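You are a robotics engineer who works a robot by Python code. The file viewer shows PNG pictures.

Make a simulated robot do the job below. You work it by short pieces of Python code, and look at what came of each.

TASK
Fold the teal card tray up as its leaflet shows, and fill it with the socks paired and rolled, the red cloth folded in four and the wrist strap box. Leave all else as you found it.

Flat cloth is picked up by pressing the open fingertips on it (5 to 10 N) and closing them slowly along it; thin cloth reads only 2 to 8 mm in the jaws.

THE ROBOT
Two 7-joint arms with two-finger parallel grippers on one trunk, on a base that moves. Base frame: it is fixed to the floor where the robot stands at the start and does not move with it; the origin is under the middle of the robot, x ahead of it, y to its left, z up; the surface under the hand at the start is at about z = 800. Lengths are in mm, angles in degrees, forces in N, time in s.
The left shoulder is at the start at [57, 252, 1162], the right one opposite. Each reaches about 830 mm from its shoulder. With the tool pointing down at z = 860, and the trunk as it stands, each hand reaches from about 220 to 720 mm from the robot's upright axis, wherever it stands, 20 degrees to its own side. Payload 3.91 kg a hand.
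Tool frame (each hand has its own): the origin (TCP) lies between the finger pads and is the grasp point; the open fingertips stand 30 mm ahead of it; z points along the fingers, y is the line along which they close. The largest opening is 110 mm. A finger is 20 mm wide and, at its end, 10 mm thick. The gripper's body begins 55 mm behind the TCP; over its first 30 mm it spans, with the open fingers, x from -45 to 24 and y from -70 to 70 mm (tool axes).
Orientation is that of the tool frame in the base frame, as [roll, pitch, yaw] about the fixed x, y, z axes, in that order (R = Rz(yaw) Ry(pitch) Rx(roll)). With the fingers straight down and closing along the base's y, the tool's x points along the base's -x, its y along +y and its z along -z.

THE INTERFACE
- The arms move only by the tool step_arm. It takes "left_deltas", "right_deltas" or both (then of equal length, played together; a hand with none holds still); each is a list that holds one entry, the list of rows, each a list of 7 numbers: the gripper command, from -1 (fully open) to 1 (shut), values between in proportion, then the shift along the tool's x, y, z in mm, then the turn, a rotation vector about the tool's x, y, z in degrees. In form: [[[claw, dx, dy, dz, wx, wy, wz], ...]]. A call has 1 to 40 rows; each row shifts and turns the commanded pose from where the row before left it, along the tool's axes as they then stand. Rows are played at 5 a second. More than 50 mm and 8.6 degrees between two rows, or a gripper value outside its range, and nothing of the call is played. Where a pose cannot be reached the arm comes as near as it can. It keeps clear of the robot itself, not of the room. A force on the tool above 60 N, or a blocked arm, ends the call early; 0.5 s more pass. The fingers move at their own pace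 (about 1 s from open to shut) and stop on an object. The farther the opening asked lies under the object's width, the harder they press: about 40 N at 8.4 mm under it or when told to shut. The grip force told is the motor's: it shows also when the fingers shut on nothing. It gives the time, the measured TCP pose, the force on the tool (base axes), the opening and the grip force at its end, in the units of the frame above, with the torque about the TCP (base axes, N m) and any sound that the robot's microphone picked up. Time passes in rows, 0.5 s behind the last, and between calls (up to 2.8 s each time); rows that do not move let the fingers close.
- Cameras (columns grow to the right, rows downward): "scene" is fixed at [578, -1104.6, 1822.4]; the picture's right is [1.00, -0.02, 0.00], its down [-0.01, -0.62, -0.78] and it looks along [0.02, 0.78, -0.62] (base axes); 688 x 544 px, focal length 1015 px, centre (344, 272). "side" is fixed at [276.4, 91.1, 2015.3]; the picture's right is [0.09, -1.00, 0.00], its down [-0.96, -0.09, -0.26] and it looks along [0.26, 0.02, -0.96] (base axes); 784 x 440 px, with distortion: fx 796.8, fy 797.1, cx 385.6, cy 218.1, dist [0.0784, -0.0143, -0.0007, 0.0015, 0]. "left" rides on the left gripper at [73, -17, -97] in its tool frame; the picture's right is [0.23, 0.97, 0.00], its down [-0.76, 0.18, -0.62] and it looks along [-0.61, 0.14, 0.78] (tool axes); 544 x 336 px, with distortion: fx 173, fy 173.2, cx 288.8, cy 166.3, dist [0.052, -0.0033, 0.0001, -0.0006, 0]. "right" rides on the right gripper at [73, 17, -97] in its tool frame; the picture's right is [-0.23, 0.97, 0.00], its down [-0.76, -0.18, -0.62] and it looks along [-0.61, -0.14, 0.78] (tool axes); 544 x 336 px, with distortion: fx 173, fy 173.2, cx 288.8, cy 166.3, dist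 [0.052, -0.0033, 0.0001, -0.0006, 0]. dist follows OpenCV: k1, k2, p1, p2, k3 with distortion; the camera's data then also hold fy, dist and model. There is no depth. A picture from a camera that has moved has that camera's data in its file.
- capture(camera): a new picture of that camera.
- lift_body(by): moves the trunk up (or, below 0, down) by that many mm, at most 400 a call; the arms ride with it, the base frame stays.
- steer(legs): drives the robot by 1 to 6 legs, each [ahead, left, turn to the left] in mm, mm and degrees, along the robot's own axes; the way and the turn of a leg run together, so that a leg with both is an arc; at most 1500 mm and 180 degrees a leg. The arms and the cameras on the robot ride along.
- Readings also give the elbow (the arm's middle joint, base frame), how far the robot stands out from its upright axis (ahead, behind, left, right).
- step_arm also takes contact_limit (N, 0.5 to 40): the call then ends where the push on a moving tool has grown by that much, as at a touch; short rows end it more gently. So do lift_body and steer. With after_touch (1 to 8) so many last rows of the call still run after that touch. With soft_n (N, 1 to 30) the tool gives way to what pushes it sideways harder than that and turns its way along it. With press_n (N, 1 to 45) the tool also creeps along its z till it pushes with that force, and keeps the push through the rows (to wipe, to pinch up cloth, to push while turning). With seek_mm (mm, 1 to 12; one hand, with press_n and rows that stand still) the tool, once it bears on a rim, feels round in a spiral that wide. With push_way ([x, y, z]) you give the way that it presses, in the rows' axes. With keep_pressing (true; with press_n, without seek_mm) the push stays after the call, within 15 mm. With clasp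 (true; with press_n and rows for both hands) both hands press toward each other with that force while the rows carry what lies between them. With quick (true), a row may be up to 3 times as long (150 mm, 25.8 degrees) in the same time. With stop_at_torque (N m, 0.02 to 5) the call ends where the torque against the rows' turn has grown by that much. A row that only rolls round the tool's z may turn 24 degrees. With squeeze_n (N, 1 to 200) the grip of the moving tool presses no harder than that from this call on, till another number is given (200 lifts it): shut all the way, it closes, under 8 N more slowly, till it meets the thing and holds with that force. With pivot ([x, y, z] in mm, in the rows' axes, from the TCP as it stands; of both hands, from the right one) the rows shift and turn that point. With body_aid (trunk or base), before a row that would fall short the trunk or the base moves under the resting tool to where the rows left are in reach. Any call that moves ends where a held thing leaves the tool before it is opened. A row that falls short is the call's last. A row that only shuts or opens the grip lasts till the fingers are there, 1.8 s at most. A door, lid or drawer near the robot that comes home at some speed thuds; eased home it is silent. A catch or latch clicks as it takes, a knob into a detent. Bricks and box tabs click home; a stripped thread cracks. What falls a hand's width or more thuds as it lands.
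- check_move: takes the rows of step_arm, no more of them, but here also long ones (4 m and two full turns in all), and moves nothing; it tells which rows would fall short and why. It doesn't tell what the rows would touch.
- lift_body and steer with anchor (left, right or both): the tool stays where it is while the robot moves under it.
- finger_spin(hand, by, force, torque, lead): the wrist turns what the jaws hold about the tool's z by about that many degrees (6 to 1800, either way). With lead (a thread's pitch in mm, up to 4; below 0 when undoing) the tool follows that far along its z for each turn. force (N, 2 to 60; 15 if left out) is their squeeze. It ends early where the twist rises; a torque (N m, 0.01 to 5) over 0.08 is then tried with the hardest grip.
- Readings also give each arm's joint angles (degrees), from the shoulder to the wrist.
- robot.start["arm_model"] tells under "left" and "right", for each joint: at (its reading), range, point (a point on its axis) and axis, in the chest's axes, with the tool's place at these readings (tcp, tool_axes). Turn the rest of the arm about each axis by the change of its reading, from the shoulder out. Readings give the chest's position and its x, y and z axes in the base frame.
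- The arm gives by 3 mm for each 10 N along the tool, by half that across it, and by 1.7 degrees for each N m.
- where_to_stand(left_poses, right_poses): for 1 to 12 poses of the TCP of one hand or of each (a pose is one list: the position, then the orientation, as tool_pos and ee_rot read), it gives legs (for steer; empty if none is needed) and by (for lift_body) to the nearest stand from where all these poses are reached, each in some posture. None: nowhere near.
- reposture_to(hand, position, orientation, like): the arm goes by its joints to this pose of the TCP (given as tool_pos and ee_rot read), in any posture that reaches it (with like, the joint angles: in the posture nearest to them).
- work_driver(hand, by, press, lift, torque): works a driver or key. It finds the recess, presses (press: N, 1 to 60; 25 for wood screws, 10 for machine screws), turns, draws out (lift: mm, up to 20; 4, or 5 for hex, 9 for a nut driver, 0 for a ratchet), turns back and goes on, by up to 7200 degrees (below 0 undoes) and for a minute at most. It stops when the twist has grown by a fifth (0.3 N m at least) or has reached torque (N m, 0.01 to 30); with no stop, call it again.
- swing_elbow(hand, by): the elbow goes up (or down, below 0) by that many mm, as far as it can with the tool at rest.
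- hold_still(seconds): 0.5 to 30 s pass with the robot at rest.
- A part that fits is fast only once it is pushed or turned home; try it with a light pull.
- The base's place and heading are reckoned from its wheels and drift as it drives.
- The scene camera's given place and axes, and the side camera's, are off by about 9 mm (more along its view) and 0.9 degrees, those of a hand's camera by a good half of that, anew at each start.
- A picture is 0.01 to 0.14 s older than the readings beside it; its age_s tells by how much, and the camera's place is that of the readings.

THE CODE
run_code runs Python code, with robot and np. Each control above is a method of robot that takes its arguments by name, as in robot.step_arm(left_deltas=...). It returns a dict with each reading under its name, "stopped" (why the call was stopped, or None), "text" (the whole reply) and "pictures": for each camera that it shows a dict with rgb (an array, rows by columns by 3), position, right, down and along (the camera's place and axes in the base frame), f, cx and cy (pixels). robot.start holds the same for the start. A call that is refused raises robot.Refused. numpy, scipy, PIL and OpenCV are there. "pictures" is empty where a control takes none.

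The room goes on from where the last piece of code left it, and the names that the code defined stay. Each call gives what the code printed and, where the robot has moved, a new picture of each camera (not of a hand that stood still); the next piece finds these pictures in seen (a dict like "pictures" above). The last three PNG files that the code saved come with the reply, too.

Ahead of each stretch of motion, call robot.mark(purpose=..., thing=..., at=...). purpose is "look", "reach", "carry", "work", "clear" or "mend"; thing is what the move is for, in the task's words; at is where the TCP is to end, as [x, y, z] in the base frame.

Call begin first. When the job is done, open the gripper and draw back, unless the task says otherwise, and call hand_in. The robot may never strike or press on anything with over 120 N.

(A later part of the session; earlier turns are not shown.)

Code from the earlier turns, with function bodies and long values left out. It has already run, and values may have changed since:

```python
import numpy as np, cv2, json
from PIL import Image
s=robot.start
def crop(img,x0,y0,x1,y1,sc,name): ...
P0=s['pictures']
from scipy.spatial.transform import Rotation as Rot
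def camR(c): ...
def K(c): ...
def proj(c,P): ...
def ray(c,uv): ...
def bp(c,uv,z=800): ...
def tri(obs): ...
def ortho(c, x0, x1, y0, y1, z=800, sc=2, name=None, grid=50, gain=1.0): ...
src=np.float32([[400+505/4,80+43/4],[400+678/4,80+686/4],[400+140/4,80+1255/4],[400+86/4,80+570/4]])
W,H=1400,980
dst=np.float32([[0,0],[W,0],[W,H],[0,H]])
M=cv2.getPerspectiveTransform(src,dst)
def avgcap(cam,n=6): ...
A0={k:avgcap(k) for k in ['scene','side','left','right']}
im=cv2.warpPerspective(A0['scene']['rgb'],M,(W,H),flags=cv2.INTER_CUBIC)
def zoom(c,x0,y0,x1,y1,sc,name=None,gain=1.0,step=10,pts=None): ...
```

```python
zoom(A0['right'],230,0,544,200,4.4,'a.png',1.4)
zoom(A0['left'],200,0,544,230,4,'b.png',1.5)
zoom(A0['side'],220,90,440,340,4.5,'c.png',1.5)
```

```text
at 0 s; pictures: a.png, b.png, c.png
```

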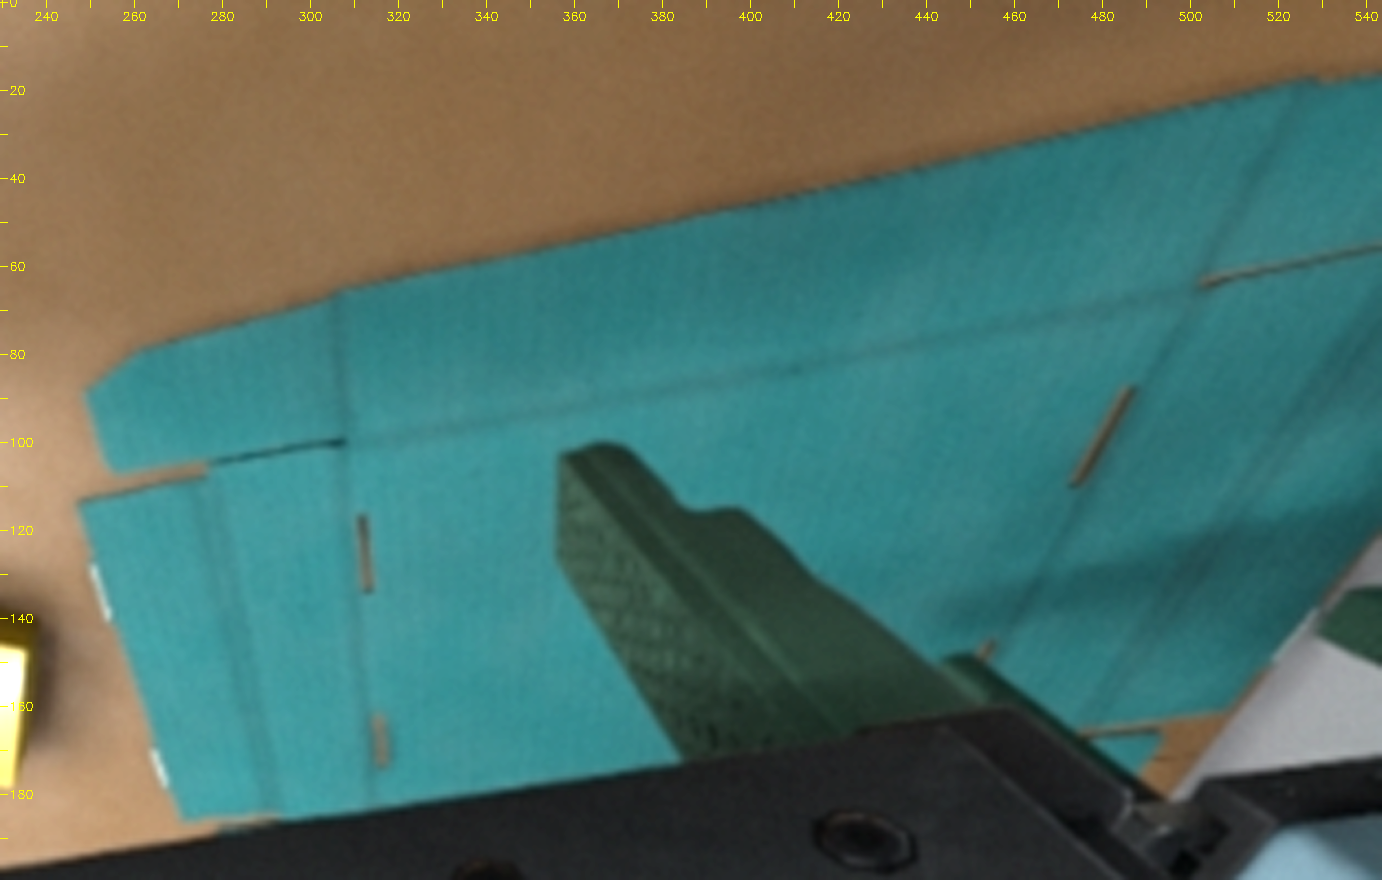

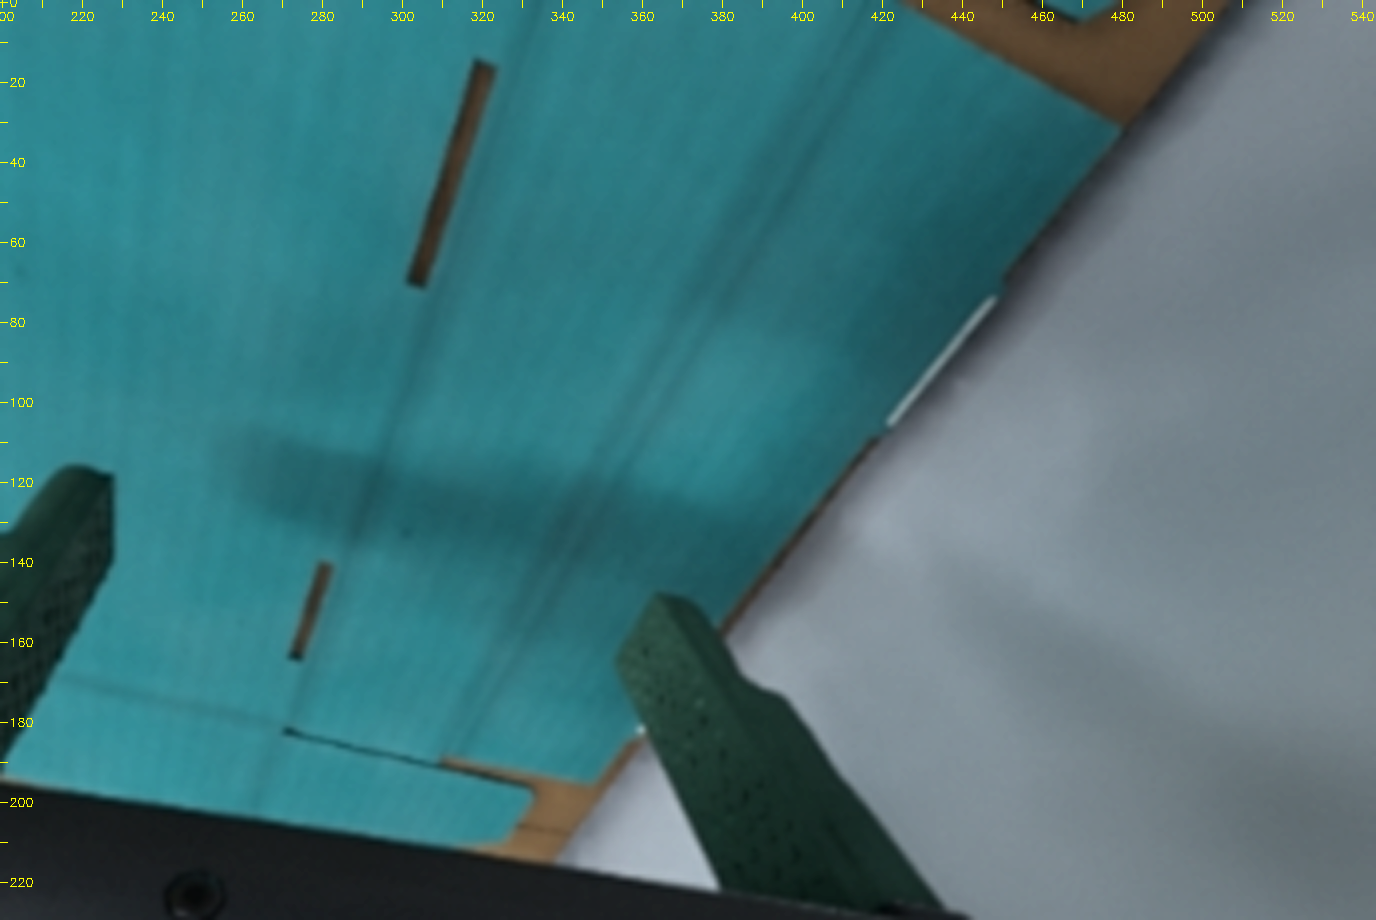

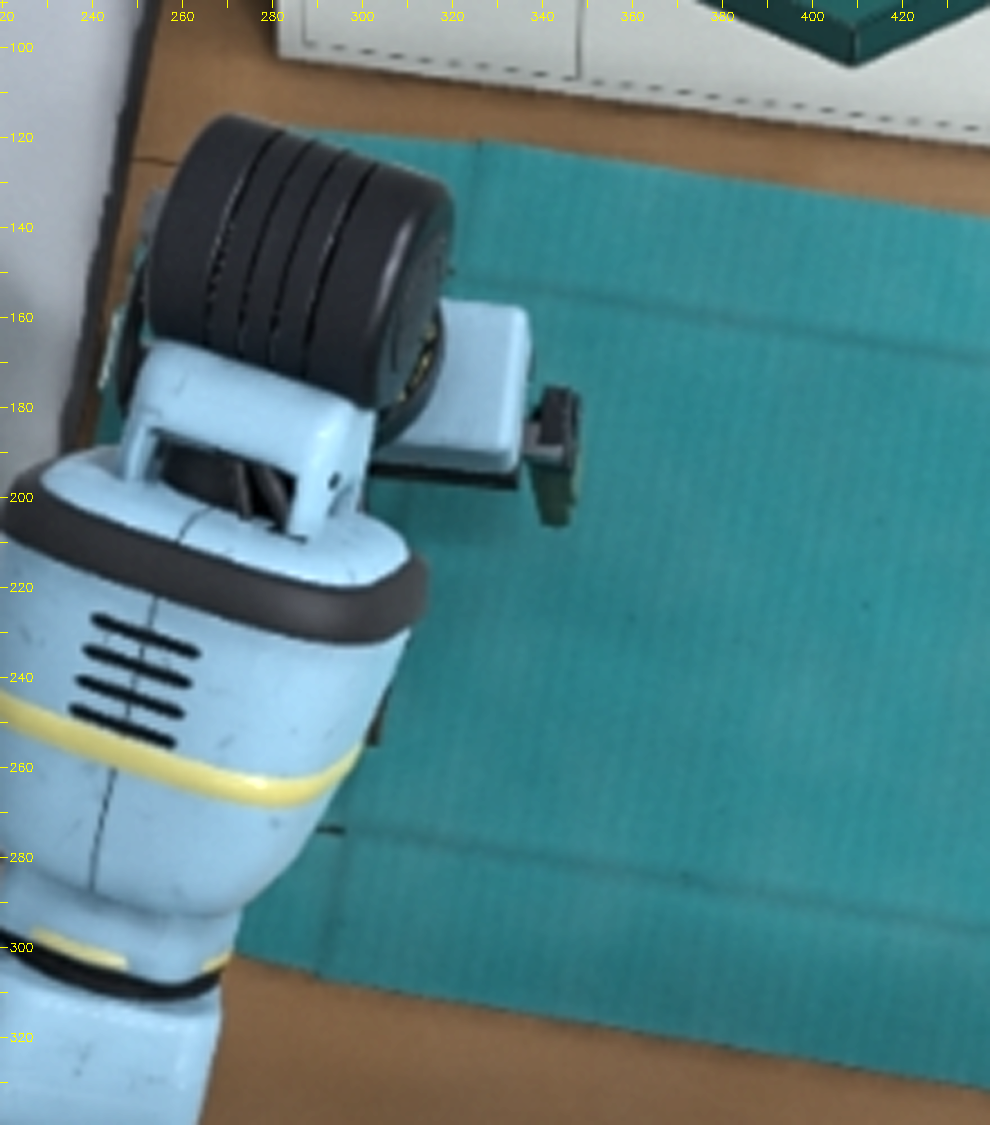

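```python
from scipy.optimize import least_squares
def zp(x0,y0,sc,d): return {k:(x0+v[0]/sc-.5,y0+v[1]/sc-.5) for k,v in d.items()}
obs={'scene':{**zp(190,335,6,dict(RNa=(413,123),RNb=(560,127),RFa=(847,142),RFb=(997,148),cRN=(283,132),cRF=(1122,165),iRN=(257,468),iRF=(1081,502),wRN=(80,123),wRF=(1329,179),dot2=(560,213),dot3=(1217,406))),
 **zp(210,180,6,dict(LNa=(398,388),LNb=(528,394),LFa=(780,405),LFb=(911,409),cLN=(292,380),cLF=(1021,409),iLN=(355,152),iLF=(1001,177),fl=(695,390))),
 **zp(180,190,4,dict(dot=(543,474),fr=(50,450))), **zp(400,80,4,dict(lfR=(140,1250),lfL=(86,570)))},
 'side':{**zp(440,130,5,dict(RFb=(244,326),RFa=(230,436),RNb=(199,656),RNa=(184,768),cRF=(270,237),iRF=(621,313),wRF=(292,88),dot2=(296,661),dot3=(530,204),fr2=(108,958))),
 **zp(220,90,4.5,dict(LNa=(372,745),cLN=(345,830),cLF=(455,271),dot=(866,606),fl2=(555,525),lfL=(280,57))), **zp(260,0,4,dict(lfR=(1115,537)))},
 'right':zp(230,0,4.4,dict(RNa=(362,514),RNb=(368,593),RFa=(379,714),RFb=(383,768),cRN=(346,442),cLN=(1200,284),LNa=(1132,386),LNb=(1075,487),LFa=(992,640),iRN=(78,502),iRF=(184,820),iLF=(1228,712))),
 'left':{**zp(200,0,4,dict(LNa=(486,63),LNb=(416,287),LFa=(326,563),LFb=(295,659),cLF=(283,731),iLN=(1122,127),iLF=(596,783))),**zp(0,0,2.5,dict(dot=(240,134)))}}
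known={'fl':[606.1,184.5,850.5],'fr':[432.9,0,982.9],'fl2':[596.1,189,850.5],'fr2':[422.9,5,982.9]}
names=sorted({k for o in obs.values() for k in o})
def adj(c,p):
    c=dict(c); R=Rot.from_rotvec(np.radians(p[3:6])).as_matrix()
    c['position']=np.array(c['position'])+p[:3]
    for k in('right','down','along'): c[k]=R@np.array(c[k])
    return c
cams=['scene','side','left','right']
sig={'scene':(7,.6),'side':(7,.6),'left':(4,.4),'right':(4,.4)}
X0=[]
for n in names:
    if n in known: X0.append(known[n])
    else:
        cn=[k for k in cams if n in obs[k]][0]; X0.append(bp(A0[cn],obs[cn][n])[0])
X0=np.array(X0)
flat=[n for n in names if n[0] in 'RL' or n in('dot',) ]
def res(p):
    r=[];X=p[25:].reshape(-1,3);zb=p[24]
    for i,cn in enumerate(cams):
        c=adj(A0[cn],p[6*i:6*i+6]); r+=list(p[6*i:6*i+3]/sig[cn][0])+list(p[6*i+3:6*i+6]/sig[cn][1])
        for n,uv in obs[cn].items(): r+=list((proj(c,X[names.index(n)])[0]-uv)/.5)
    for n in known: r+=list((X[names.index(n)]-known[n])/3)
    for n in flat: r.append((X[names.index(n),2]-zb)/.3)
    for n in names:
        if n not in known and n not in flat: r.append((X[names.index(n),2]-zb)/10)
    r.append((zb-802)/10)
    return np.array(r)
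sol=least_squares(res,np.r_[np.zeros(24),802,X0.ravel()],loss='soft_l1')
p=sol.x; np.set_printoptions(precision=2,suppress=True,linewidth=160)
for i,cn in enumerate(cams): print(cn,p[6*i:6*i+6])
print('zb',p[24],'cost',sol.cost)
XP={n:p[25:].reshape(-1,3)[i] for i,n in enumerate(names)}
for n in names: print(n,XP[n],[ (cn,np.round(proj(adj(A0[cn],p[6*i:6*i+6]),XP[n])[0]-obs[cn][n],1).tolist()) for i,cn in enumerate(cams) if n in obs[cn]])
CAL={cn:p[6*i:6*i+6].copy() for i,cn in enumerate(cams)}
```

```text
scene [ 4.45 -5.7   0.55  0.07 -0.83 -0.44]
side [ 2.67 -1.37 -5.79  0.23  0.41  0.05]
left [ 2.01 -6.89  0.81 -0.01 -0.16  0.06]
right [ 9.86  6.62  1.56 -0.63 -0.61 -0.05]
zb 809.9003410093147 cost 47.85761198549266
LFa [630.47 238.36 809.9 ] [('scene', [0.1, -0.1]), ('left', [0.0, -0.2]), ('right', [-0.0, 0.2])]
LFb [666.1  235.74 809.88] [('scene', [-0.2, 0.1]), ('left', [-0.0, 0.2])]
LNa [524.38 246.63 809.93] [('scene', [-0.0, 0.2]), ('side', [-0.1, 0.0]), ('left', [0.0, 0.0]), ('right', [-0.0, 0.0])]
LNb [560.66 243.94 809.87] [('scene', [0.1, 0.1]), ('left', [-0.2, -0.0]), ('right', [0.3, -0.0])]
RFa [610.26 -30.48 809.88] [('scene', [0.0, -0.0]), ('side', [-0.0, 0.1]), ('right', [-0.0, 0.3])]
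RFb [646.44 -32.99 809.86] [('scene', [-0.1, -0.1]), ('side', [0.2, 0.0]), ('right', [0.2, 0.2])]
RNa [504.88 -22.67 809.91] [('scene', [-0.1, 0.2]), ('side', [0.0, 0.0]), ('right', [0.2, 0.1])]
RNb [540.55 -25.16 809.96] [('scene', [-0.1, 0.4]), ('side', [0.1, -0.4]), ('right', [0.3, -0.3])]
cLF [697.38 237.12 809.01] [('scene', [0.2, -0.1]), ('side', [0.1, 0.2]), ('left', [0.1, -0.0])]
cLN [494.46 252.48 809.4 ] [('scene', [-0.2, -0.2]), ('side', [-0.2, -0.0]), ('right', [-0.2, 0.1])]
cRF [676.5  -39.19 809.47] [('scene', [-0.0, 0.0]), ('side', [-0.0, -0.0])]
cRN [474.01 -24.94 810.03] [('scene', [0.2, -0.1]), ('right', [-0.2, -0.2])]
dot [588.56  82.26 809.9 ] [('scene', [-0.1, 0.0]), ('side', [0.0, -0.1]), ('left', [0.0, -0.0])]
dot2 [541.14 -54.62 810.21] [('scene', [-0.1, 0.0]), ('side', [-0.0, -0.1])]
dot3 [ 694.27 -119.83  809.14] [('scene', [0.1, -0.1]), ('side', [0.0, 0.2])]
fl [605.79 186.46 853.7 ] [('scene', [0.0, 0.1])]
fl2 [596.5  188.84 850.6 ] [('side', [-0.0, 0.0])]
fr [416.3  -17.97 908.29] [('scene', [0.1, -0.2])]
fr2 [421.34   9.87 982.51] [('side', [0.1, -0.0])]
iLF [697.81 350.33 808.81] [('scene', [0.0, -0.2]), ('left', [-0.0, 0.1]), ('right', [-0.1, -0.3])]
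iLN [509.22 366.21 807.49] [('scene', [0.1, -0.0]), ('left', [0.0, -0.0])]
iRF [ 661.22 -149.13  808.51] [('scene', [0.1, 0.0]), ('side', [-0.2, 0.1]), ('right', [-0.3, 0.2])]
iRN [ 473.53 -135.62  808.72] [('scene', [-0.0, 0.0]), ('right', [0.0, 0.0])]
lfL [772.48 308.79 809.54] [('scene', [0.0, -0.0]), ('side', [0.0, 0.0])]
lfR [ 753.7  -105.07  812.95] [('scene', [-0.2, 0.1]), ('side', [-0.0, -0.3])]
wRF [726.66 -43.45 808.34] [('scene', [0.2, -0.1]), ('side', [0.0, 0.2])]
wRN [424.43 -21.12 809.9 ] [('scene', [0.0, 0.0])]
at 0 s; pictures: none, as the robot has not moved
```

```python
known['fr']=[432.8,-119.5,982.9]
X0[names.index('fr')]=known['fr']
sol=least_squares(res,np.r_[np.zeros(24),802,X0.ravel()],loss='soft_l1')
p=sol.x
for i,cn in enumerate(cams): print(cn,p[6*i:6*i+6])
print('zb',p[24],'cost',sol.cost)
XP={n:p[25:].reshape(-1,3)[i] for i,n in enumerate(names)}
for n in names: print(n,XP[n])
CAL={cn:p[6*i:6*i+6].copy() for i,cn in enumerate(cams)}
def Rm(rpy): return Rot.from_euler('xyz',rpy,degrees=True).as_matrix()
for h,nm in(('left','a.png'),('right','b.png')):
    R=Rm(s[h+'_ee_rot']);t=np.array(s[h+'_tool_pos'])
    pts=[t+R@np.array([x,y,z]) for x in(-10,10) for y in(-65,-55,55,65) for z in(30,)]
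    zoom(A0[h],170,80,430,220,5,nm,1.8,pts=proj(A0[h],pts))
```

```text
scene [  4.47 -15.42  -0.09   0.16  -0.96  -0.34]
side [ 2.35 -1.64 -1.78  0.14  0.48  0.11]
left [ 1.92 -7.9  -2.06 -0.01 -0.12  0.12]
right [ 9.    3.76 -0.3  -0.66 -0.6   0.03]
zb 805.7918790934352 cost 14.02243880421315
LFa [630.87 237.56 805.81]
LFb [666.7  234.98 805.79]
LNa [524.09 245.76 805.82]
LNb [560.62 243.1  805.76]
RFa [610.93 -33.11 805.77]
RFb [647.32 -35.57 805.76]
RNa [504.92 -25.45 805.78]
RNb [540.82 -27.87 805.84]
cLF [698.04 236.32 805.18]
cLN [493.99 251.65 805.19]
cRF [677.52 -41.77 805.49]
cRN [473.95 -27.73 805.54]
dot [588.89  80.31 805.8 ]
dot2 [541.46 -57.5  805.88]
dot3 [ 695.51 -122.92  805.21]
fl [605.93 184.56 850.57]
fl2 [595.88 187.48 850.33]
fr [ 430.37 -118.24  985.02]
fr2 [420.55   7.84 982.48]
iLF [698.3  350.08 805.02]
iLN [508.62 366.61 802.9 ]
iRF [ 662.34 -152.49  804.55]
iRN [ 473.66 -139.31  804.38]
lfL [773.36 308.35 806.11]
lfR [ 755.21 -107.97  809.18]
wRF [727.95 -45.99 804.48]
wRN [424.18 -24.5  805.79]
at 0 s; pictures: a.png, b.png
```

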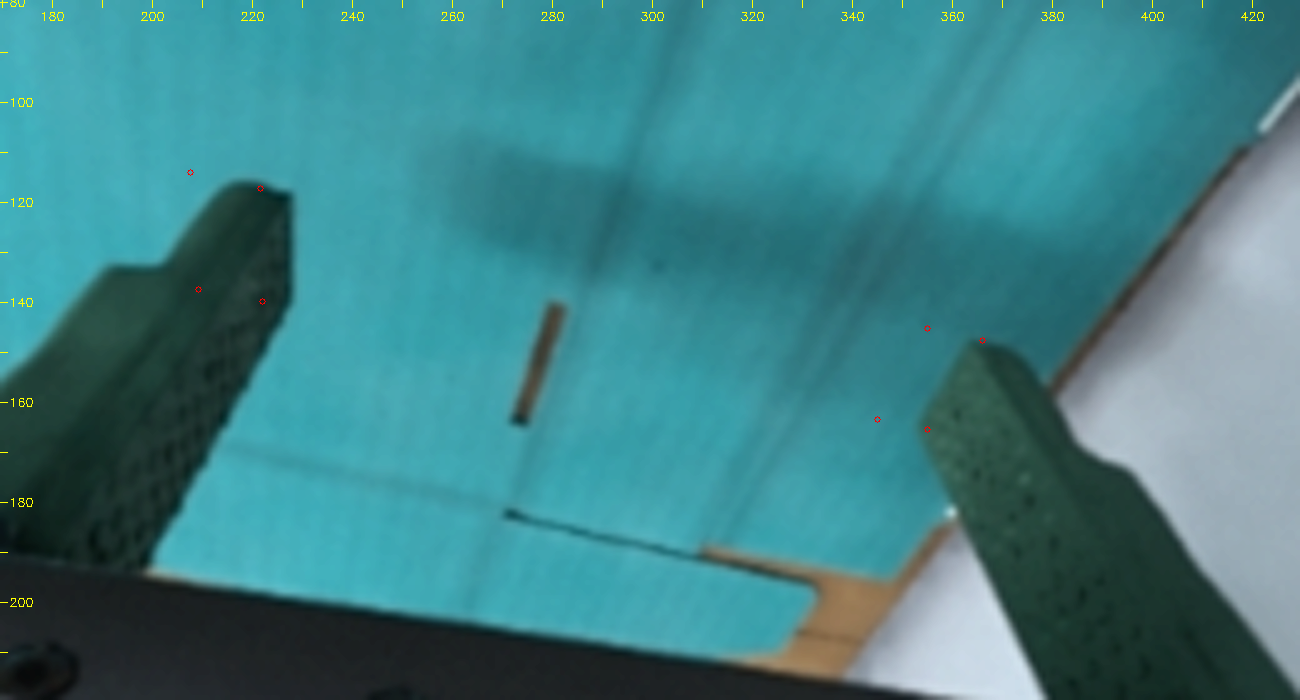

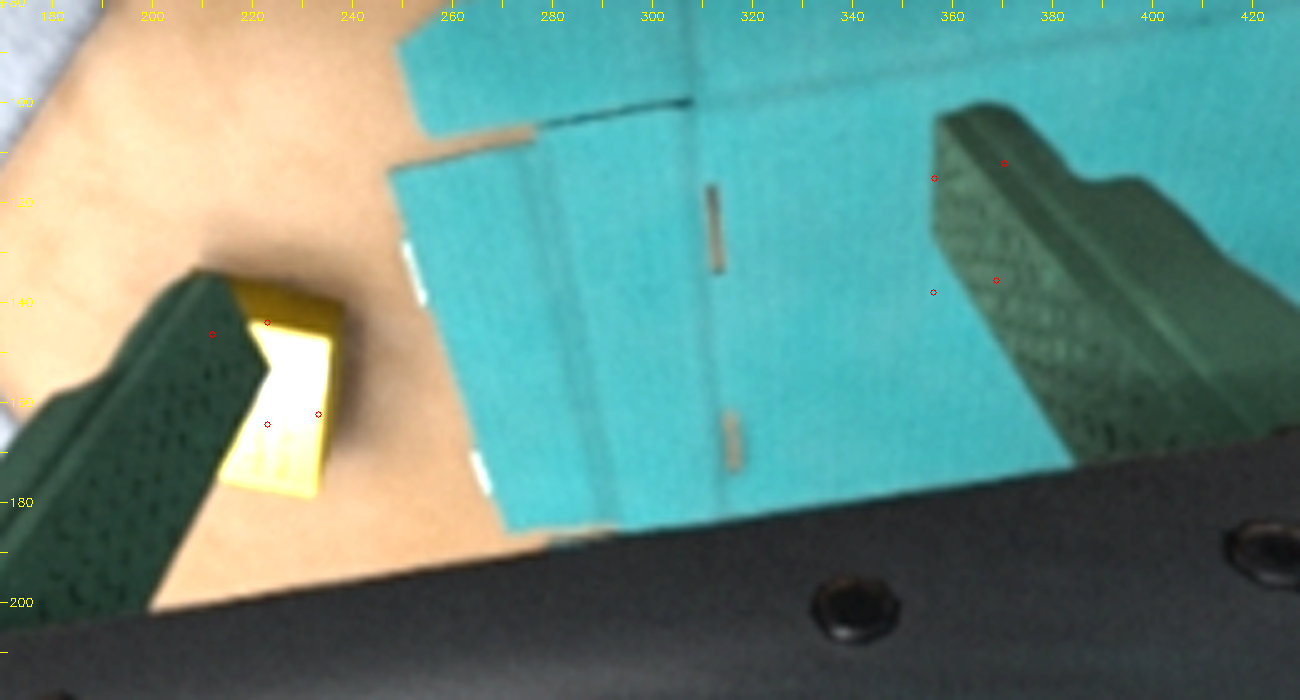

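```python
fobs={'left':zp(170,80,5,{(1,-1):(293,192),(-1,-1):(293,305),(1,1):(970,340),(-1,1):(918,428)}),
      'right':zp(170,80,5,{(1,-1):(218,270),(-1,-1):(269,370),(1,1):(935,117),(-1,1):(933,235)})}
T0={h:(np.array(s[h+'_tool_pos']),Rm(s[h+'_ee_rot'])) for h in('left','right')}
MOUNT0={h:(T0[h][1].T@(A0[h]['position']-T0[h][0]),camR(A0[h])@T0[h][1]) for h in T0}
def handcam(c,h,m,off=np.zeros(3),roff=np.zeros(3)):
    # recover told tool pose from the camera's data, then apply the mount correction (tool frame)
    p0,C0=MOUNT0[h]; Rt=camR(c).T@C0; t=np.array(c['position'])-Rt@p0
    Rt=Rot.from_rotvec(np.radians(roff)).as_matrix()@Rt; t=t+off
    c=dict(c); dR=Rot.from_rotvec(np.radians(m[3:6])).as_matrix()
    c['position']=t+Rt@(p0+m[:3]); C=(Rt@dR@C0.T).T
    c['right'],c['down'],c['along']=C; c['tool']=(t,Rt); return c
def res2(p):
    r=[];X=p[38:].reshape(-1,3);zb=p[24];off={'left':p[25:28],'right':p[28:31]};hw=p[31];ro={'left':p[32:35],'right':p[35:38]}
    for i,cn in enumerate(cams):
        q=p[6*i:6*i+6]
        c=adj(A0[cn],q) if i<2 else handcam(A0[cn],cn,q,off[cn],ro[cn])
        r+=list(q[:3]/(9 if i<2 else 5))+list(q[3:]/(.8 if i<2 else .5))
        for n,uv in obs[cn].items(): r+=list((proj(c,X[names.index(n)])[0]-uv)/.4)
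        if i>=2:
            t,R=c['tool']
            for (sx,sy),uv in fobs[cn].items(): r+=list((proj(c,t+R@np.array([sx*hw,sy*55,30]))[0]-uv)/.7)
            r+=list(off[cn]/2.2)+list(ro[cn]/.3)
    for n in known: r+=list((X[names.index(n)]-known[n]-off['left' if 'l' in n else 'right'])/1.5)
    for n in flat: r.append((X[names.index(n),2]-zb)/.3)
    for n in names:
        if n not in known and n not in flat: r.append((X[names.index(n),2]-zb)/10)
    r+=[(zb-802)/6,(hw-9.5)/1]
    return np.array(r)
sol=least_squares(res2,np.r_[np.zeros(24),802,np.zeros(6),10,np.zeros(6),X0.ravel()],loss='soft_l1')
p=sol.x
for i,cn in enumerate(cams): print(cn,p[6*i:6*i+6])
print('zb',p[24],'cost',sol.cost,p[25:38])
XP={n:p[38:].reshape(-1,3)[i] for i,n in enumerate(names)}
for n in names: print(n,XP[n])
CAL={cn:p[6*i:6*i+6].copy() for i,cn in enumerate(cams)}
def cal(c,cn): return adj(c,CAL[cn]) if cn in('scene','side') else handcam(c,cn,CAL[cn])
def cap(cn,n=4): return cal(avgcap(cn,n),cn)
ortho(cal(A0['scene'],'scene'),200,850,-400,420,p[24],1.6,'a.png',gain=1.5)
```

```text
scene [  6.97 -11.28  -1.1    0.06  -1.    -0.23]
side [ 4.08 -4.97 -6.6   0.31  0.48  0.29]
left [-1.99 -5.99  3.86  0.03 -0.19 -0.27]
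right [-10.8    2.44   4.56   0.53  -0.66  -0.18]
zb 803.7576350219238 cost 15.427185799753302 [ 0.36 -1.13 -0.7  -0.99  2.62  0.89  9.49  0.03 -0.09  0.04 -0.17 -0.15 -0.04]
LFa [631.35 238.56 803.78]
LFb [667.19 236.09 803.76]
LNa [524.76 246.36 803.78]
LNb [561.18 243.83 803.71]
RFa [612.06 -31.43 803.73]
RFb [648.4  -33.78 803.72]
RNa [506.19 -24.06 803.75]
RNb [542.02 -26.4  803.84]
cLF [698.49 237.56 803.13]
cLN [494.76 252.24 802.92]
cRF [678.55 -39.91 803.5 ]
cRN [475.19 -26.25 803.38]
dot [589.88  81.62 803.76]
dot2 [542.75 -56.02 803.98]
dot3 [ 696.7  -120.76  803.14]
fl [606.51 183.55 850.04]
fl2 [596.18 188.13 849.75]
fr [ 431.67 -117.11  983.54]
fr2 [421.55   8.52 983.68]
iLF [698.58 351.26 802.81]
iLN [509.   366.55 801.01]
iRF [ 663.64 -150.36  802.53]
iRN [ 475.11 -137.48  802.13]
lfL [773.59 309.8  803.85]
lfR [ 756.31 -105.68  807.13]
wRF [728.93 -43.96 802.44]
wRN [425.43 -23.32 803.76]
at 0 s; pictures: a.png
```

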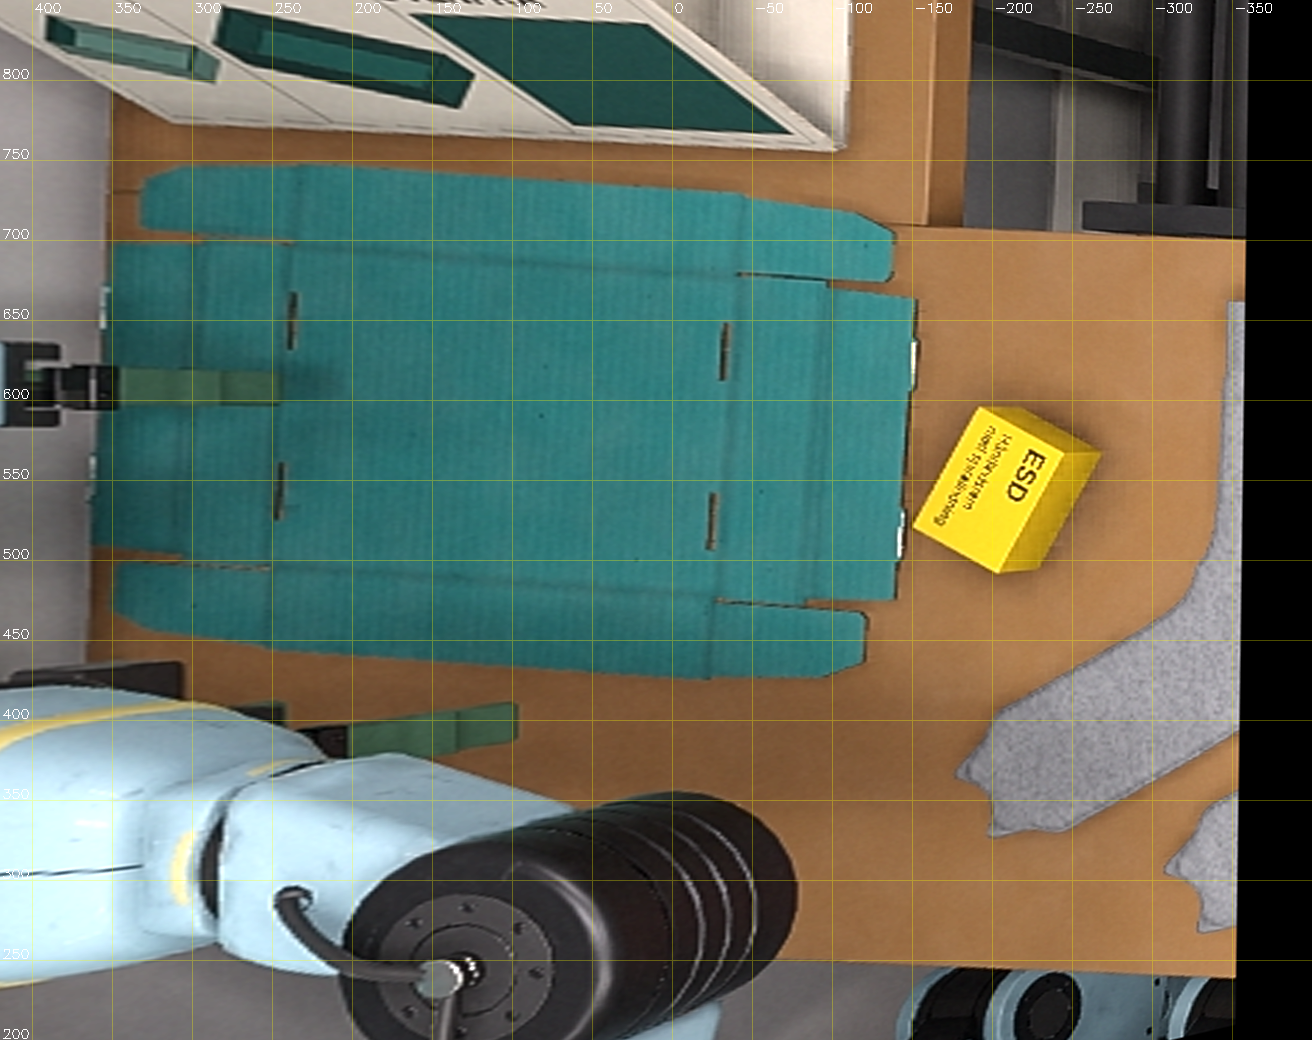

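```python
r=robot.check_move(left_deltas=[[[1,100,-100,20,0,0,0]]])
print(r)
r=robot.where_to_stand(left_poses=[[480,150,830,180,0,180]],right_poses=[[330,50,830,180,0,90],[600,50,830,180,0,90]])
print(r)
c=cal(A0['scene'],'scene')
print(bp(c,[[640,500],[680,500],[640,470]],0))
zoom(A0['scene'],0,360,344,544,4,'a.png',1.6)
zoom(A0['scene'],400,380,688,544,4,'b.png',1.8)
ortho(cal(A0['side'],'side'),250,1000,-520,450,801,1.3,'c.png',gain=1.4)
```

```text
{'stopped': None, 'text': 'every row is in reach', 'every row is in reach': '', 'pictures': {}}
{'stopped': None, 'text': 'legs: [[75.0, 75.0, 0.0]]\nby: -100.0', 'legs': [[75.0, 75.0, 0.0]], 'by': -100.0, 'pictures': {}}
[[1327.51  350.98    0.  ]
 [1418.92  349.86   -0.  ]
 [1350.12  438.75    0.  ]]
at 0 s; pictures: scene, side, a.png, b.png, c.png
```

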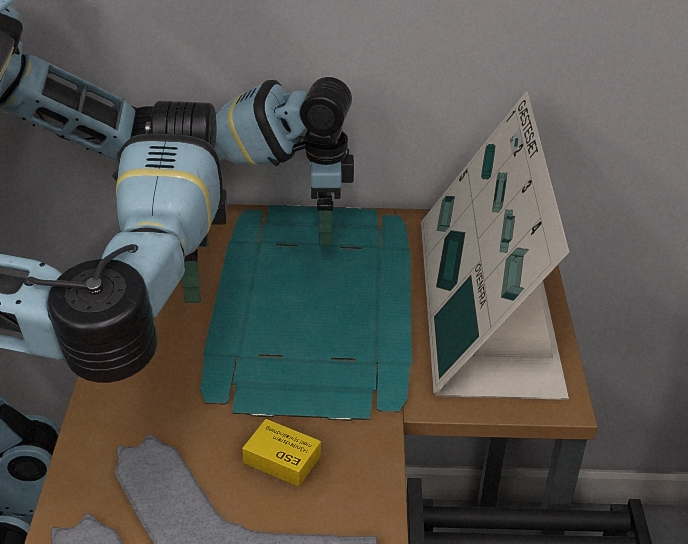

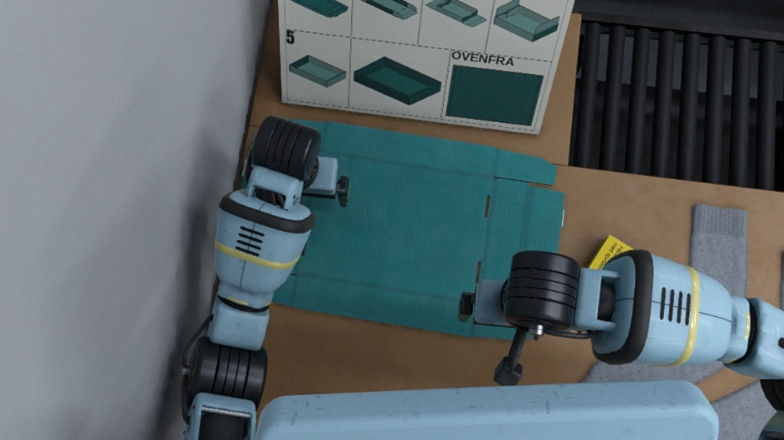

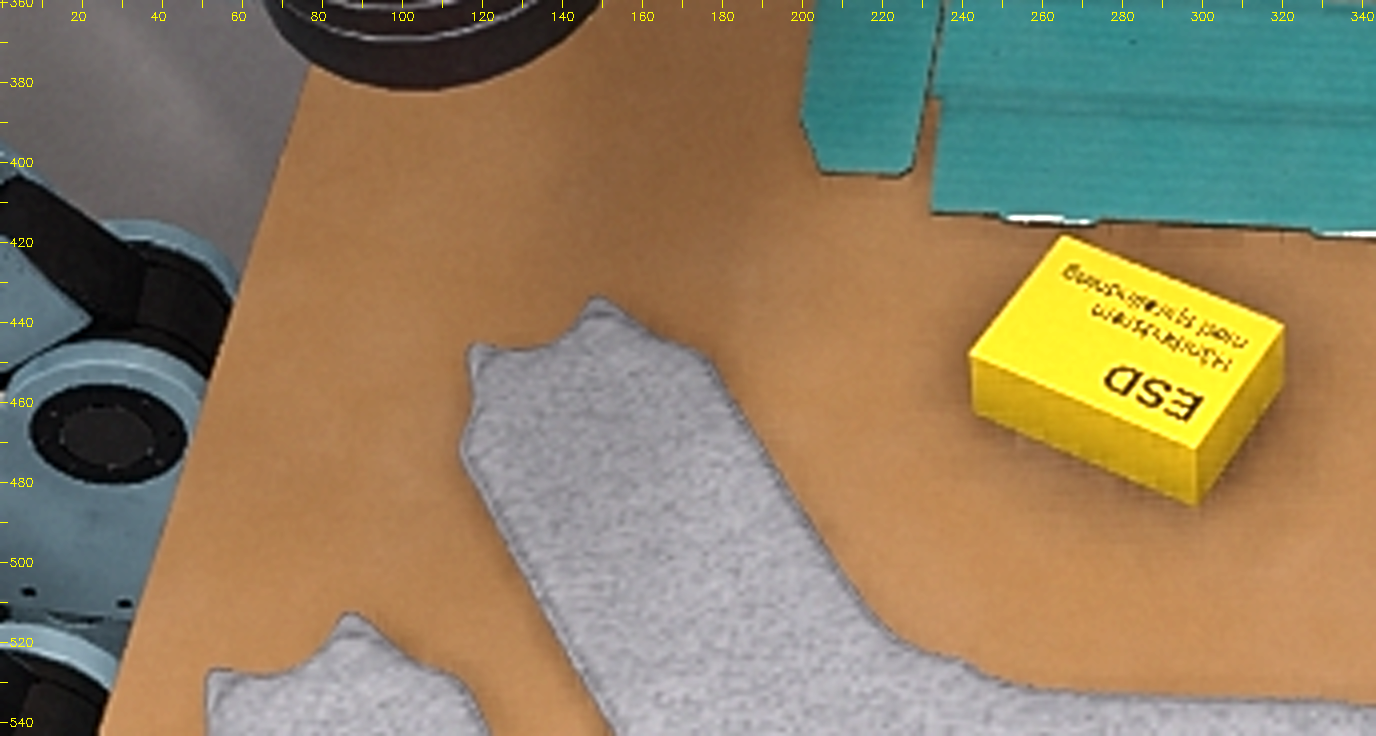

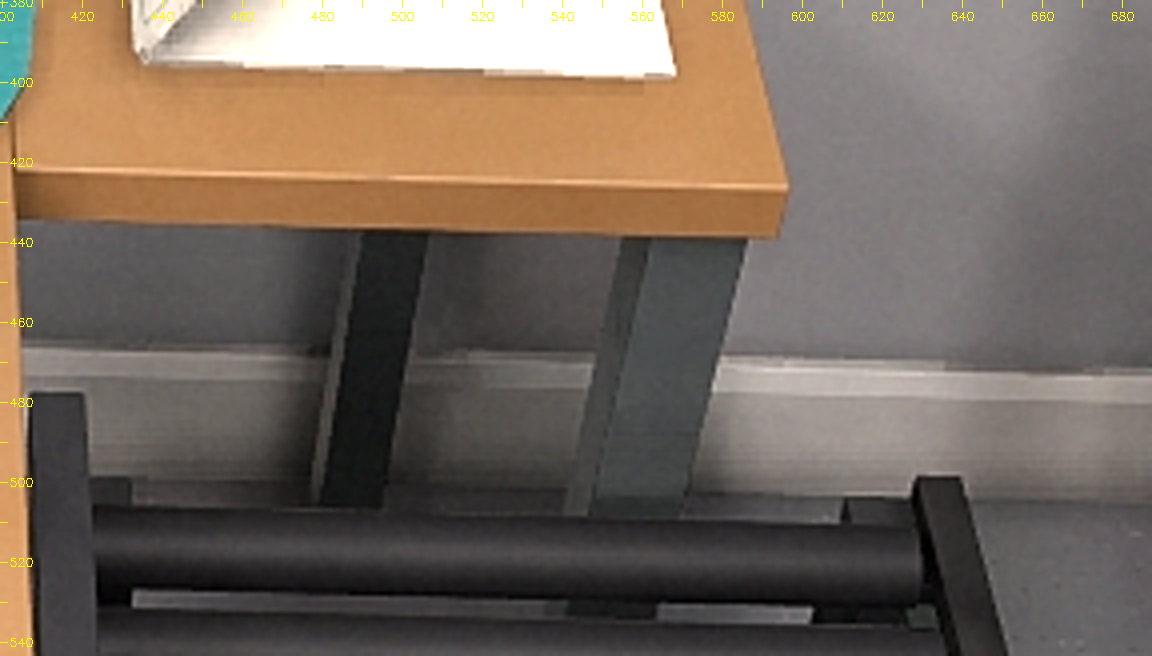

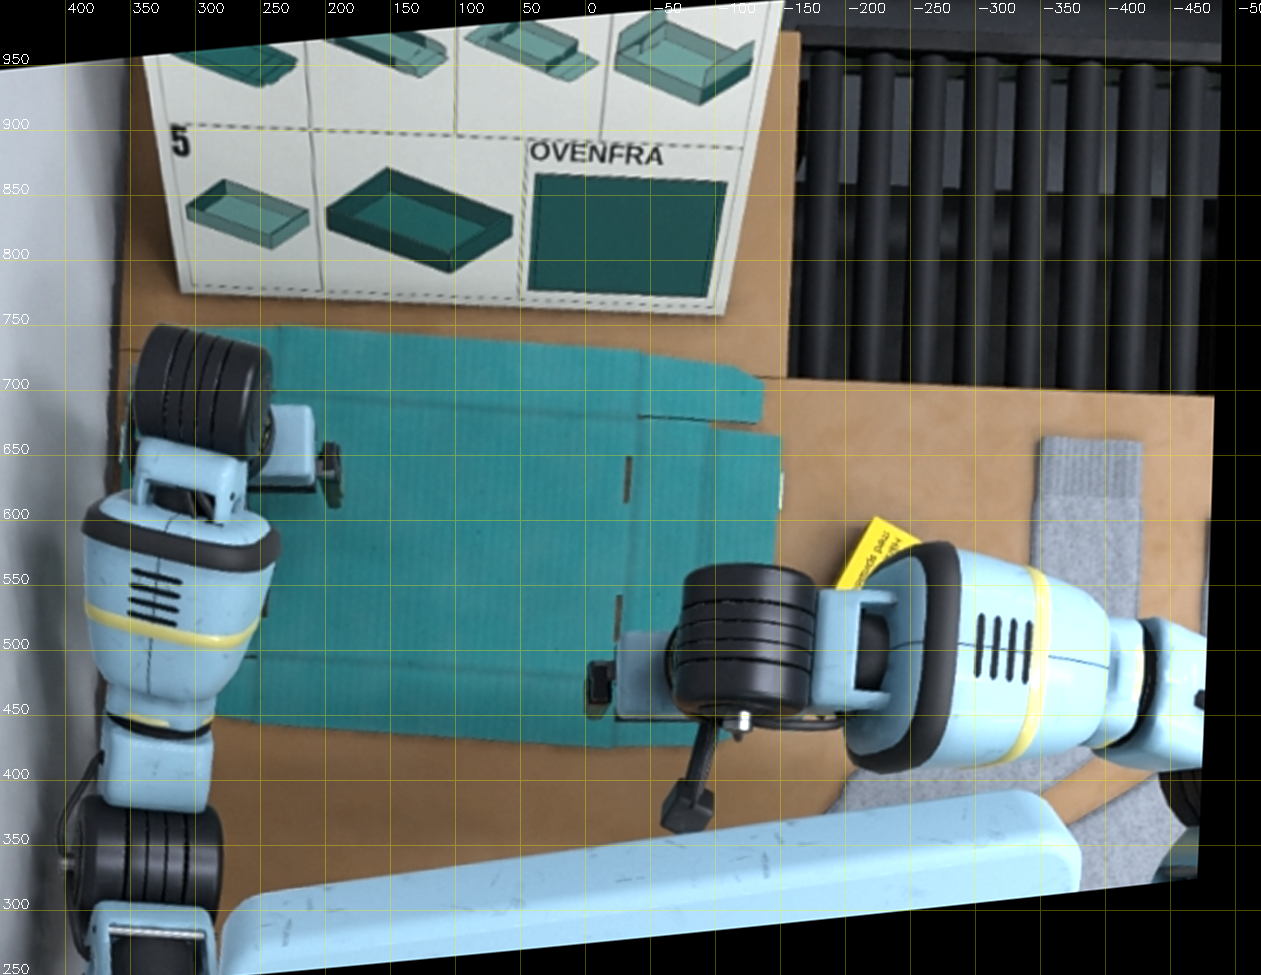

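```python
AM=s['arm_model']
def fk_chest(h,q):
    m=AM[h]; R=np.eye(3); t=np.zeros(3); pts=[]
    for i in range(7):
        a=np.array(m['axis'][i]);a=a/np.linalg.norm(a);p0=np.array(m['point'][i])
        pts.append(R@p0+t)
        Ri=Rot.from_rotvec(a*np.radians(q[i]-m['at'][i])).as_matrix()
        t=t+R@(p0-Ri@p0); R=R@Ri
    return R@np.array(m['tcp'])+t, R@np.array(m['tool_axes']).T, np.array(pts)
def chest_of(r): return np.array(r['chest position']),np.array(r['chest axes']).T
def fk(h,q,ch):
    p,R,pts=fk_chest(h,q); return ch[0]+ch[1]@p,ch[1]@R,ch[0]+pts@ch[1].T
ch0=chest_of(s)
for h in('left','right'):
    p_,R_,pts=fk(h,s[h+'_joint angles'],ch0); print(p_,Rot.from_matrix(R_).as_euler('xyz',degrees=True),pts[[1,3,5]])
def chest_at(x,y,hd,ch=ch0):
    Rz=Rot.from_euler('z',hd,degrees=True).as_matrix()
    return np.array([x,y,0])+Rz@(ch[0]-np.array([1.6,-.7,0])),Rz@ch[1]
def ik(h,P,R,ch,q0,q3=None,w=.02):
    lo,hi=np.array(AM[h]['range']).T
    def f(q):
        p,Rq,_=fk(h,q,ch)
        r=[*(p-P),*(np.degrees(Rot.from_matrix(Rq@R.T).as_rotvec())*3),*(w*(q-q0))]
        if q3 is not None: r.append((q[2]-q3)*1)
        return np.array(r)
    so=least_squares(f,np.clip(q0,lo+.1,hi-.1),bounds=(lo,hi))
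    return so.x,np.linalg.norm(so.fun[:6]),fk(h,so.x,ch)[2][3]
def down(yaw,tx=0,ty=0):
    # fingers down; yaw 0: tool x to -x (camera toward the robot), y to +y. tx,ty: lean about base x, y
    return Rot.from_rotvec(np.radians([tx,ty,0])).as_matrix()@Rm([180,0,180+yaw])
qL=np.array(s['left_joint angles']);qR=np.array(s['right_joint angles'])
for st in[(40,-150,15),(60,-170,20),(40,-200,25)]:
    ch=chest_at(*st); print('stand',st)
    for h,P,yaw in[('left',[590,160,833],0),('left',[590,160,833],-90),('left',[490,160,833],-90),('left',[490,160,833],0),('left',[490,200,833],0),('right',[390,20,830],90),('right',[590,20,830],90),('right',[490,-110,830],0),('right',[490,0,890],0)]:
        out=[]
        for q3 in(-20,-40,-60,-80):
            q0=qL.copy() if h=='left' else qR.copy()
            q,e,el=ik(h,np.array(P),down(yaw),ch,q0,q3)
            out.append(f"e{e:.0f} q3={q[2]:.0f} q6={q[5]:.0f} q7={q[6]:.0f} el={np.round(el).astype(int).tolist()}")
        print(h,P,yaw,' | '.join(out))
```

```text
[606.05 248.82 880.74] [-179.95   -0.46  179.88] [[  57.34  251.9  1162.29]
 [ 322.56  305.54  966.26]
 [ 607.55  248.91 1070.68]]
[ 432.52  -54.49 1013.12] [179.91  -0.21 179.84] [[  57.34 -252.1  1162.29]
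 [ 375.25 -354.83 1159.27]
 [ 433.21  -54.87 1203.07]]
stand (40, -150, 15)
left [590, 160, 833] 0 e0 q3=-20 q6=-107 q7=3 el=[288, 169, 960] | e0 q3=-40 q6=-102 q7=14 el=[289, 217, 983] | e0 q3=-60 q6=-94 q7=22 el=[295, 251, 1019] | e0 q3=-80 q6=-84 q7=26 el=[304, 269, 1062]
left [590, 160, 833] -90 e0 q3=-20 q6=-107 q7=-87 el=[288, 169, 960] | e0 q3=-40 q6=-102 q7=-76 el=[289, 217, 984] | e0 q3=-60 q6=-94 q7=-68 el=[295, 251, 1019] | e0 q3=-80 q6=-84 q7=-64 el=[304, 269, 1062]
left [490, 160, 833] -90 e5 q3=-28 q6=-115 q7=-74 el=[207, 229, 907] | e0 q3=-40 q6=-110 q7=-64 el=[215, 270, 937] | e0 q3=-60 q6=-99 q7=-54 el=[226, 318, 993] | e0 q3=-80 q6=-87 q7=-49 el=[241, 341, 1050]
left [490, 160, 833] 0 e5 q3=-28 q6=-115 q7=16 el=[207, 229, 907] | e0 q3=-40 q6=-110 q7=26 el=[215, 270, 937] | e0 q3=-60 q6=-99 q7=36 el=[226, 318, 993] | e0 q3=-80 q6=-87 q7=41 el=[241, 341, 1050]
left [490, 200, 833] 0 e3 q3=-24 q6=-115 q7=11 el=[203, 244, 911] | e0 q3=-40 q6=-108 q7=23 el=[206, 295, 949] | e0 q3=-60 q6=-96 q7=31 el=[214, 337, 1003] | e0 q3=-80 q6=-85 q7=36 el=[226, 357, 1057]
right [390, 20, 830] 90 e19 q3=-66 q6=111 q7=-172 el=[379, -278, 931] | e12 q3=-68 q6=109 q7=-172 el=[388, -280, 940] | e6 q3=-72 q6=107 q7=-172 el=[399, -282, 951] | e0 q3=-80 q6=100 q7=-169 el=[426, -285, 985]
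right [590, 20, 830] 90 e65 q3=-80 q6=85 q7=-172 el=[456, -297, 1034] | e60 q3=-86 q6=82 q7=-172 el=[463, -296, 1052] | e55 q3=-93 q6=77 q7=-172 el=[469, -293, 1073] | e51 q3=-101 q6=72 q7=-172 el=[474, -288, 1098]
right [490, -110, 830] 0 e13 q3=-40 q6=115 q7=-116 el=[353, -369, 891] | e3 q3=-46 q6=115 q7=-110 el=[373, -376, 906] | e0 q3=-60 q6=107 q7=-100 el=[415, -401, 949] | e0 q3=-80 q6=93 q7=-91 el=[458, -417, 1019]
right [490, 0, 890] 0 e14 q3=-47 q6=115 q7=-107 el=[393, -273, 949] | e6 q3=-52 q6=115 q7=-103 el=[406, -277, 961] | e0 q3=-60 q6=111 q7=-97 el=[429, -288, 987] | e0 q3=-80 q6=96 q7=-89 el=[468, -307, 1059]
stand (60, -170, 20)
left [590, 160, 833] 0 e0 q3=-20 q6=-106 q7=-0 el=[287, 151, 964] | e0 q3=-40 q6=-102 q7=10 el=[286, 198, 985] | e0 q3=-60 q6=-94 q7=18 el=[290, 233, 1019] | e0 q3=-80 q6=-85 q7=23 el=[298, 252, 1061]
left [590, 160, 833] -90 e0 q3=-20 q6=-106 q7=-90 el=[287, 151, 964] | e0 q3=-40 q6=-102 q7=-80 el=[286, 198, 985] | e0 q3=-60 q6=-94 q7=-72 el=[290, 233, 1019] | e0 q3=-80 q6=-85 q7=-67 el=[298, 252, 1061]
left [490, 160, 833] -90 e6 q3=-28 q6=-115 q7=-78 el=[203, 208, 906] | e0 q3=-40 q6=-111 q7=-69 el=[208, 249, 934] | e0 q3=-60 q6=-99 q7=-58 el=[217, 299, 989] | e0 q3=-80 q6=-87 q7=-52 el=[230, 325, 1047]
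left [490, 160, 833] 0 e6 q3=-28 q6=-115 q7=12 el=[203, 208, 906] | e0 q3=-40 q6=-111 q7=21 el=[208, 249, 934] | e0 q3=-60 q6=-99 q7=32 el=[217, 299, 989] | e0 q3=-80 q6=-87 q7=38 el=[230, 325, 1047]
left [490, 200, 833] 0 e3 q3=-25 q6=-115 q7=7 el=[200, 221, 911] | e0 q3=-40 q6=-108 q7=18 el=[200, 273, 946] | e0 q3=-60 q6=-97 q7=27 el=[205, 317, 1000] | e0 q3=-80 q6=-86 q7=32 el=[216, 339, 1054]
right [390, 20, 830] 90 e15 q3=-61 q6=115 q7=-172 el=[389, -272, 914] | e9 q3=-64 q6=114 q7=-172 el=[398, -273, 920] | e2 q3=-66 q6=112 q7=-172 el=[407, -274, 927] | e0 q3=-80 q6=100 q7=-163 el=[458, -279, 982]
right [590, 20, 830] 90 e54 q3=-74 q6=90 q7=-172 el=[487, -298, 1019] | e48 q3=-80 q6=87 q7=-172 el=[495, -298, 1037] | e43 q3=-88 q6=82 q7=-172 el=[503, -296, 1059] | e38 q3=-97 q6=76 q7=-172 el=[509, -291, 1086]
right [490, -110, 830] 0 e13 q3=-42 q6=115 q7=-107 el=[391, -387, 889] | e4 q3=-47 q6=115 q7=-102 el=[410, -389, 904] | e0 q3=-60 q6=108 q7=-93 el=[452, -407, 945] | e0 q3=-80 q6=93 q7=-84 el=[497, -419, 1016]
right [490, 0, 890] 0 e14 q3=-50 q6=115 q7=-99 el=[432, -285, 947] | e6 q3=-53 q6=115 q7=-96 el=[443, -286, 959] | e0 q3=-60 q6=112 q7=-91 el=[462, -291, 981] | e0 q3=-80 q6=96 q7=-82 el=[505, -307, 1056]
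stand (40, -200, 25)
left [590, 160, 833] 0 e0 q3=-20 q6=-94 q7=-6 el=[284, 120, 1032] | e0 q3=-40 q6=-91 q7=-1 el=[282, 141, 1041] | e0 q3=-60 q6=-87 q7=4 el=[283, 157, 1056] | e0 q3=-80 q6=-82 q7=7 el=[286, 166, 1076]
left [590, 160, 833] -90 e0 q3=-20 q6=-94 q7=-96 el=[284, 120, 1032] | e0 q3=-40 q6=-91 q7=-91 el=[282, 141, 1041] | e0 q3=-60 q6=-87 q7=-86 el=[283, 157, 1056] | e0 q3=-80 q6=-82 q7=-83 el=[286, 166, 1076]
left [490, 160, 833] -90 e0 q3=-20 q6=-115 q7=-93 el=[199, 137, 921] | e0 q3=-40 q6=-108 q7=-78 el=[193, 204, 951] | e0 q3=-60 q6=-98 q7=-68 el=[196, 251, 997] | e0 q3=-80 q6=-87 q7=-62 el=[205, 276, 1051]
left [490, 160, 833] 0 e0 q3=-20 q6=-115 q7=-3 el=[199, 137, 921] | e0 q3=-40 q6=-108 q7=12 el=[193, 204, 951] | e0 q3=-60 q6=-98 q7=22 el=[196, 251, 997] | e0 q3=-80 q6=-87 q7=28 el=[205, 276, 1051]
left [490, 200, 833] 0 e0 q3=-20 q6=-113 q7=-5 el=[197, 164, 931] | e0 q3=-40 q6=-106 q7=8 el=[188, 225, 962] | e0 q3=-60 q6=-96 q7=17 el=[189, 266, 1007] | e0 q3=-80 q6=-85 q7=22 el=[196, 288, 1057]
right [390, 20, 830] 90 e15 q3=-58 q6=113 q7=-172 el=[388, -275, 921] | e9 q3=-61 q6=112 q7=-172 el=[397, -276, 928] | e2 q3=-64 q6=110 q7=-172 el=[408, -277, 937] | e0 q3=-80 q6=97 q7=-162 el=[459, -280, 996]
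right [590, 20, 830] 90 e56 q3=-73 q6=89 q7=-172 el=[481, -301, 1021] | e51 q3=-79 q6=85 q7=-172 el=[489, -300, 1039] | e45 q3=-87 q6=81 q7=-172 el=[497, -298, 1061] | e41 q3=-96 q6=75 q7=-172 el=[503, -293, 1087]
right [490, -110, 830] 0 e11 q3=-39 q6=115 q7=-107 el=[393, -387, 892] | e2 q3=-44 q6=115 q7=-102 el=[412, -389, 907] | e0 q3=-60 q6=105 q7=-91 el=[460, -411, 957] | e0 q3=-80 q6=92 q7=-83 el=[501, -418, 1024]
right [490, 0, 890] 0 e13 q3=-45 q6=115 q7=-101 el=[424, -283, 949] | e5 q3=-50 q6=115 q7=-97 el=[436, -284, 962] | e0 q3=-60 q6=109 q7=-90 el=[464, -295, 994] | e0 q3=-80 q6=95 q7=-83 el=[501, -308, 1064]
at 0 s; pictures: none, as the robot has not moved
```

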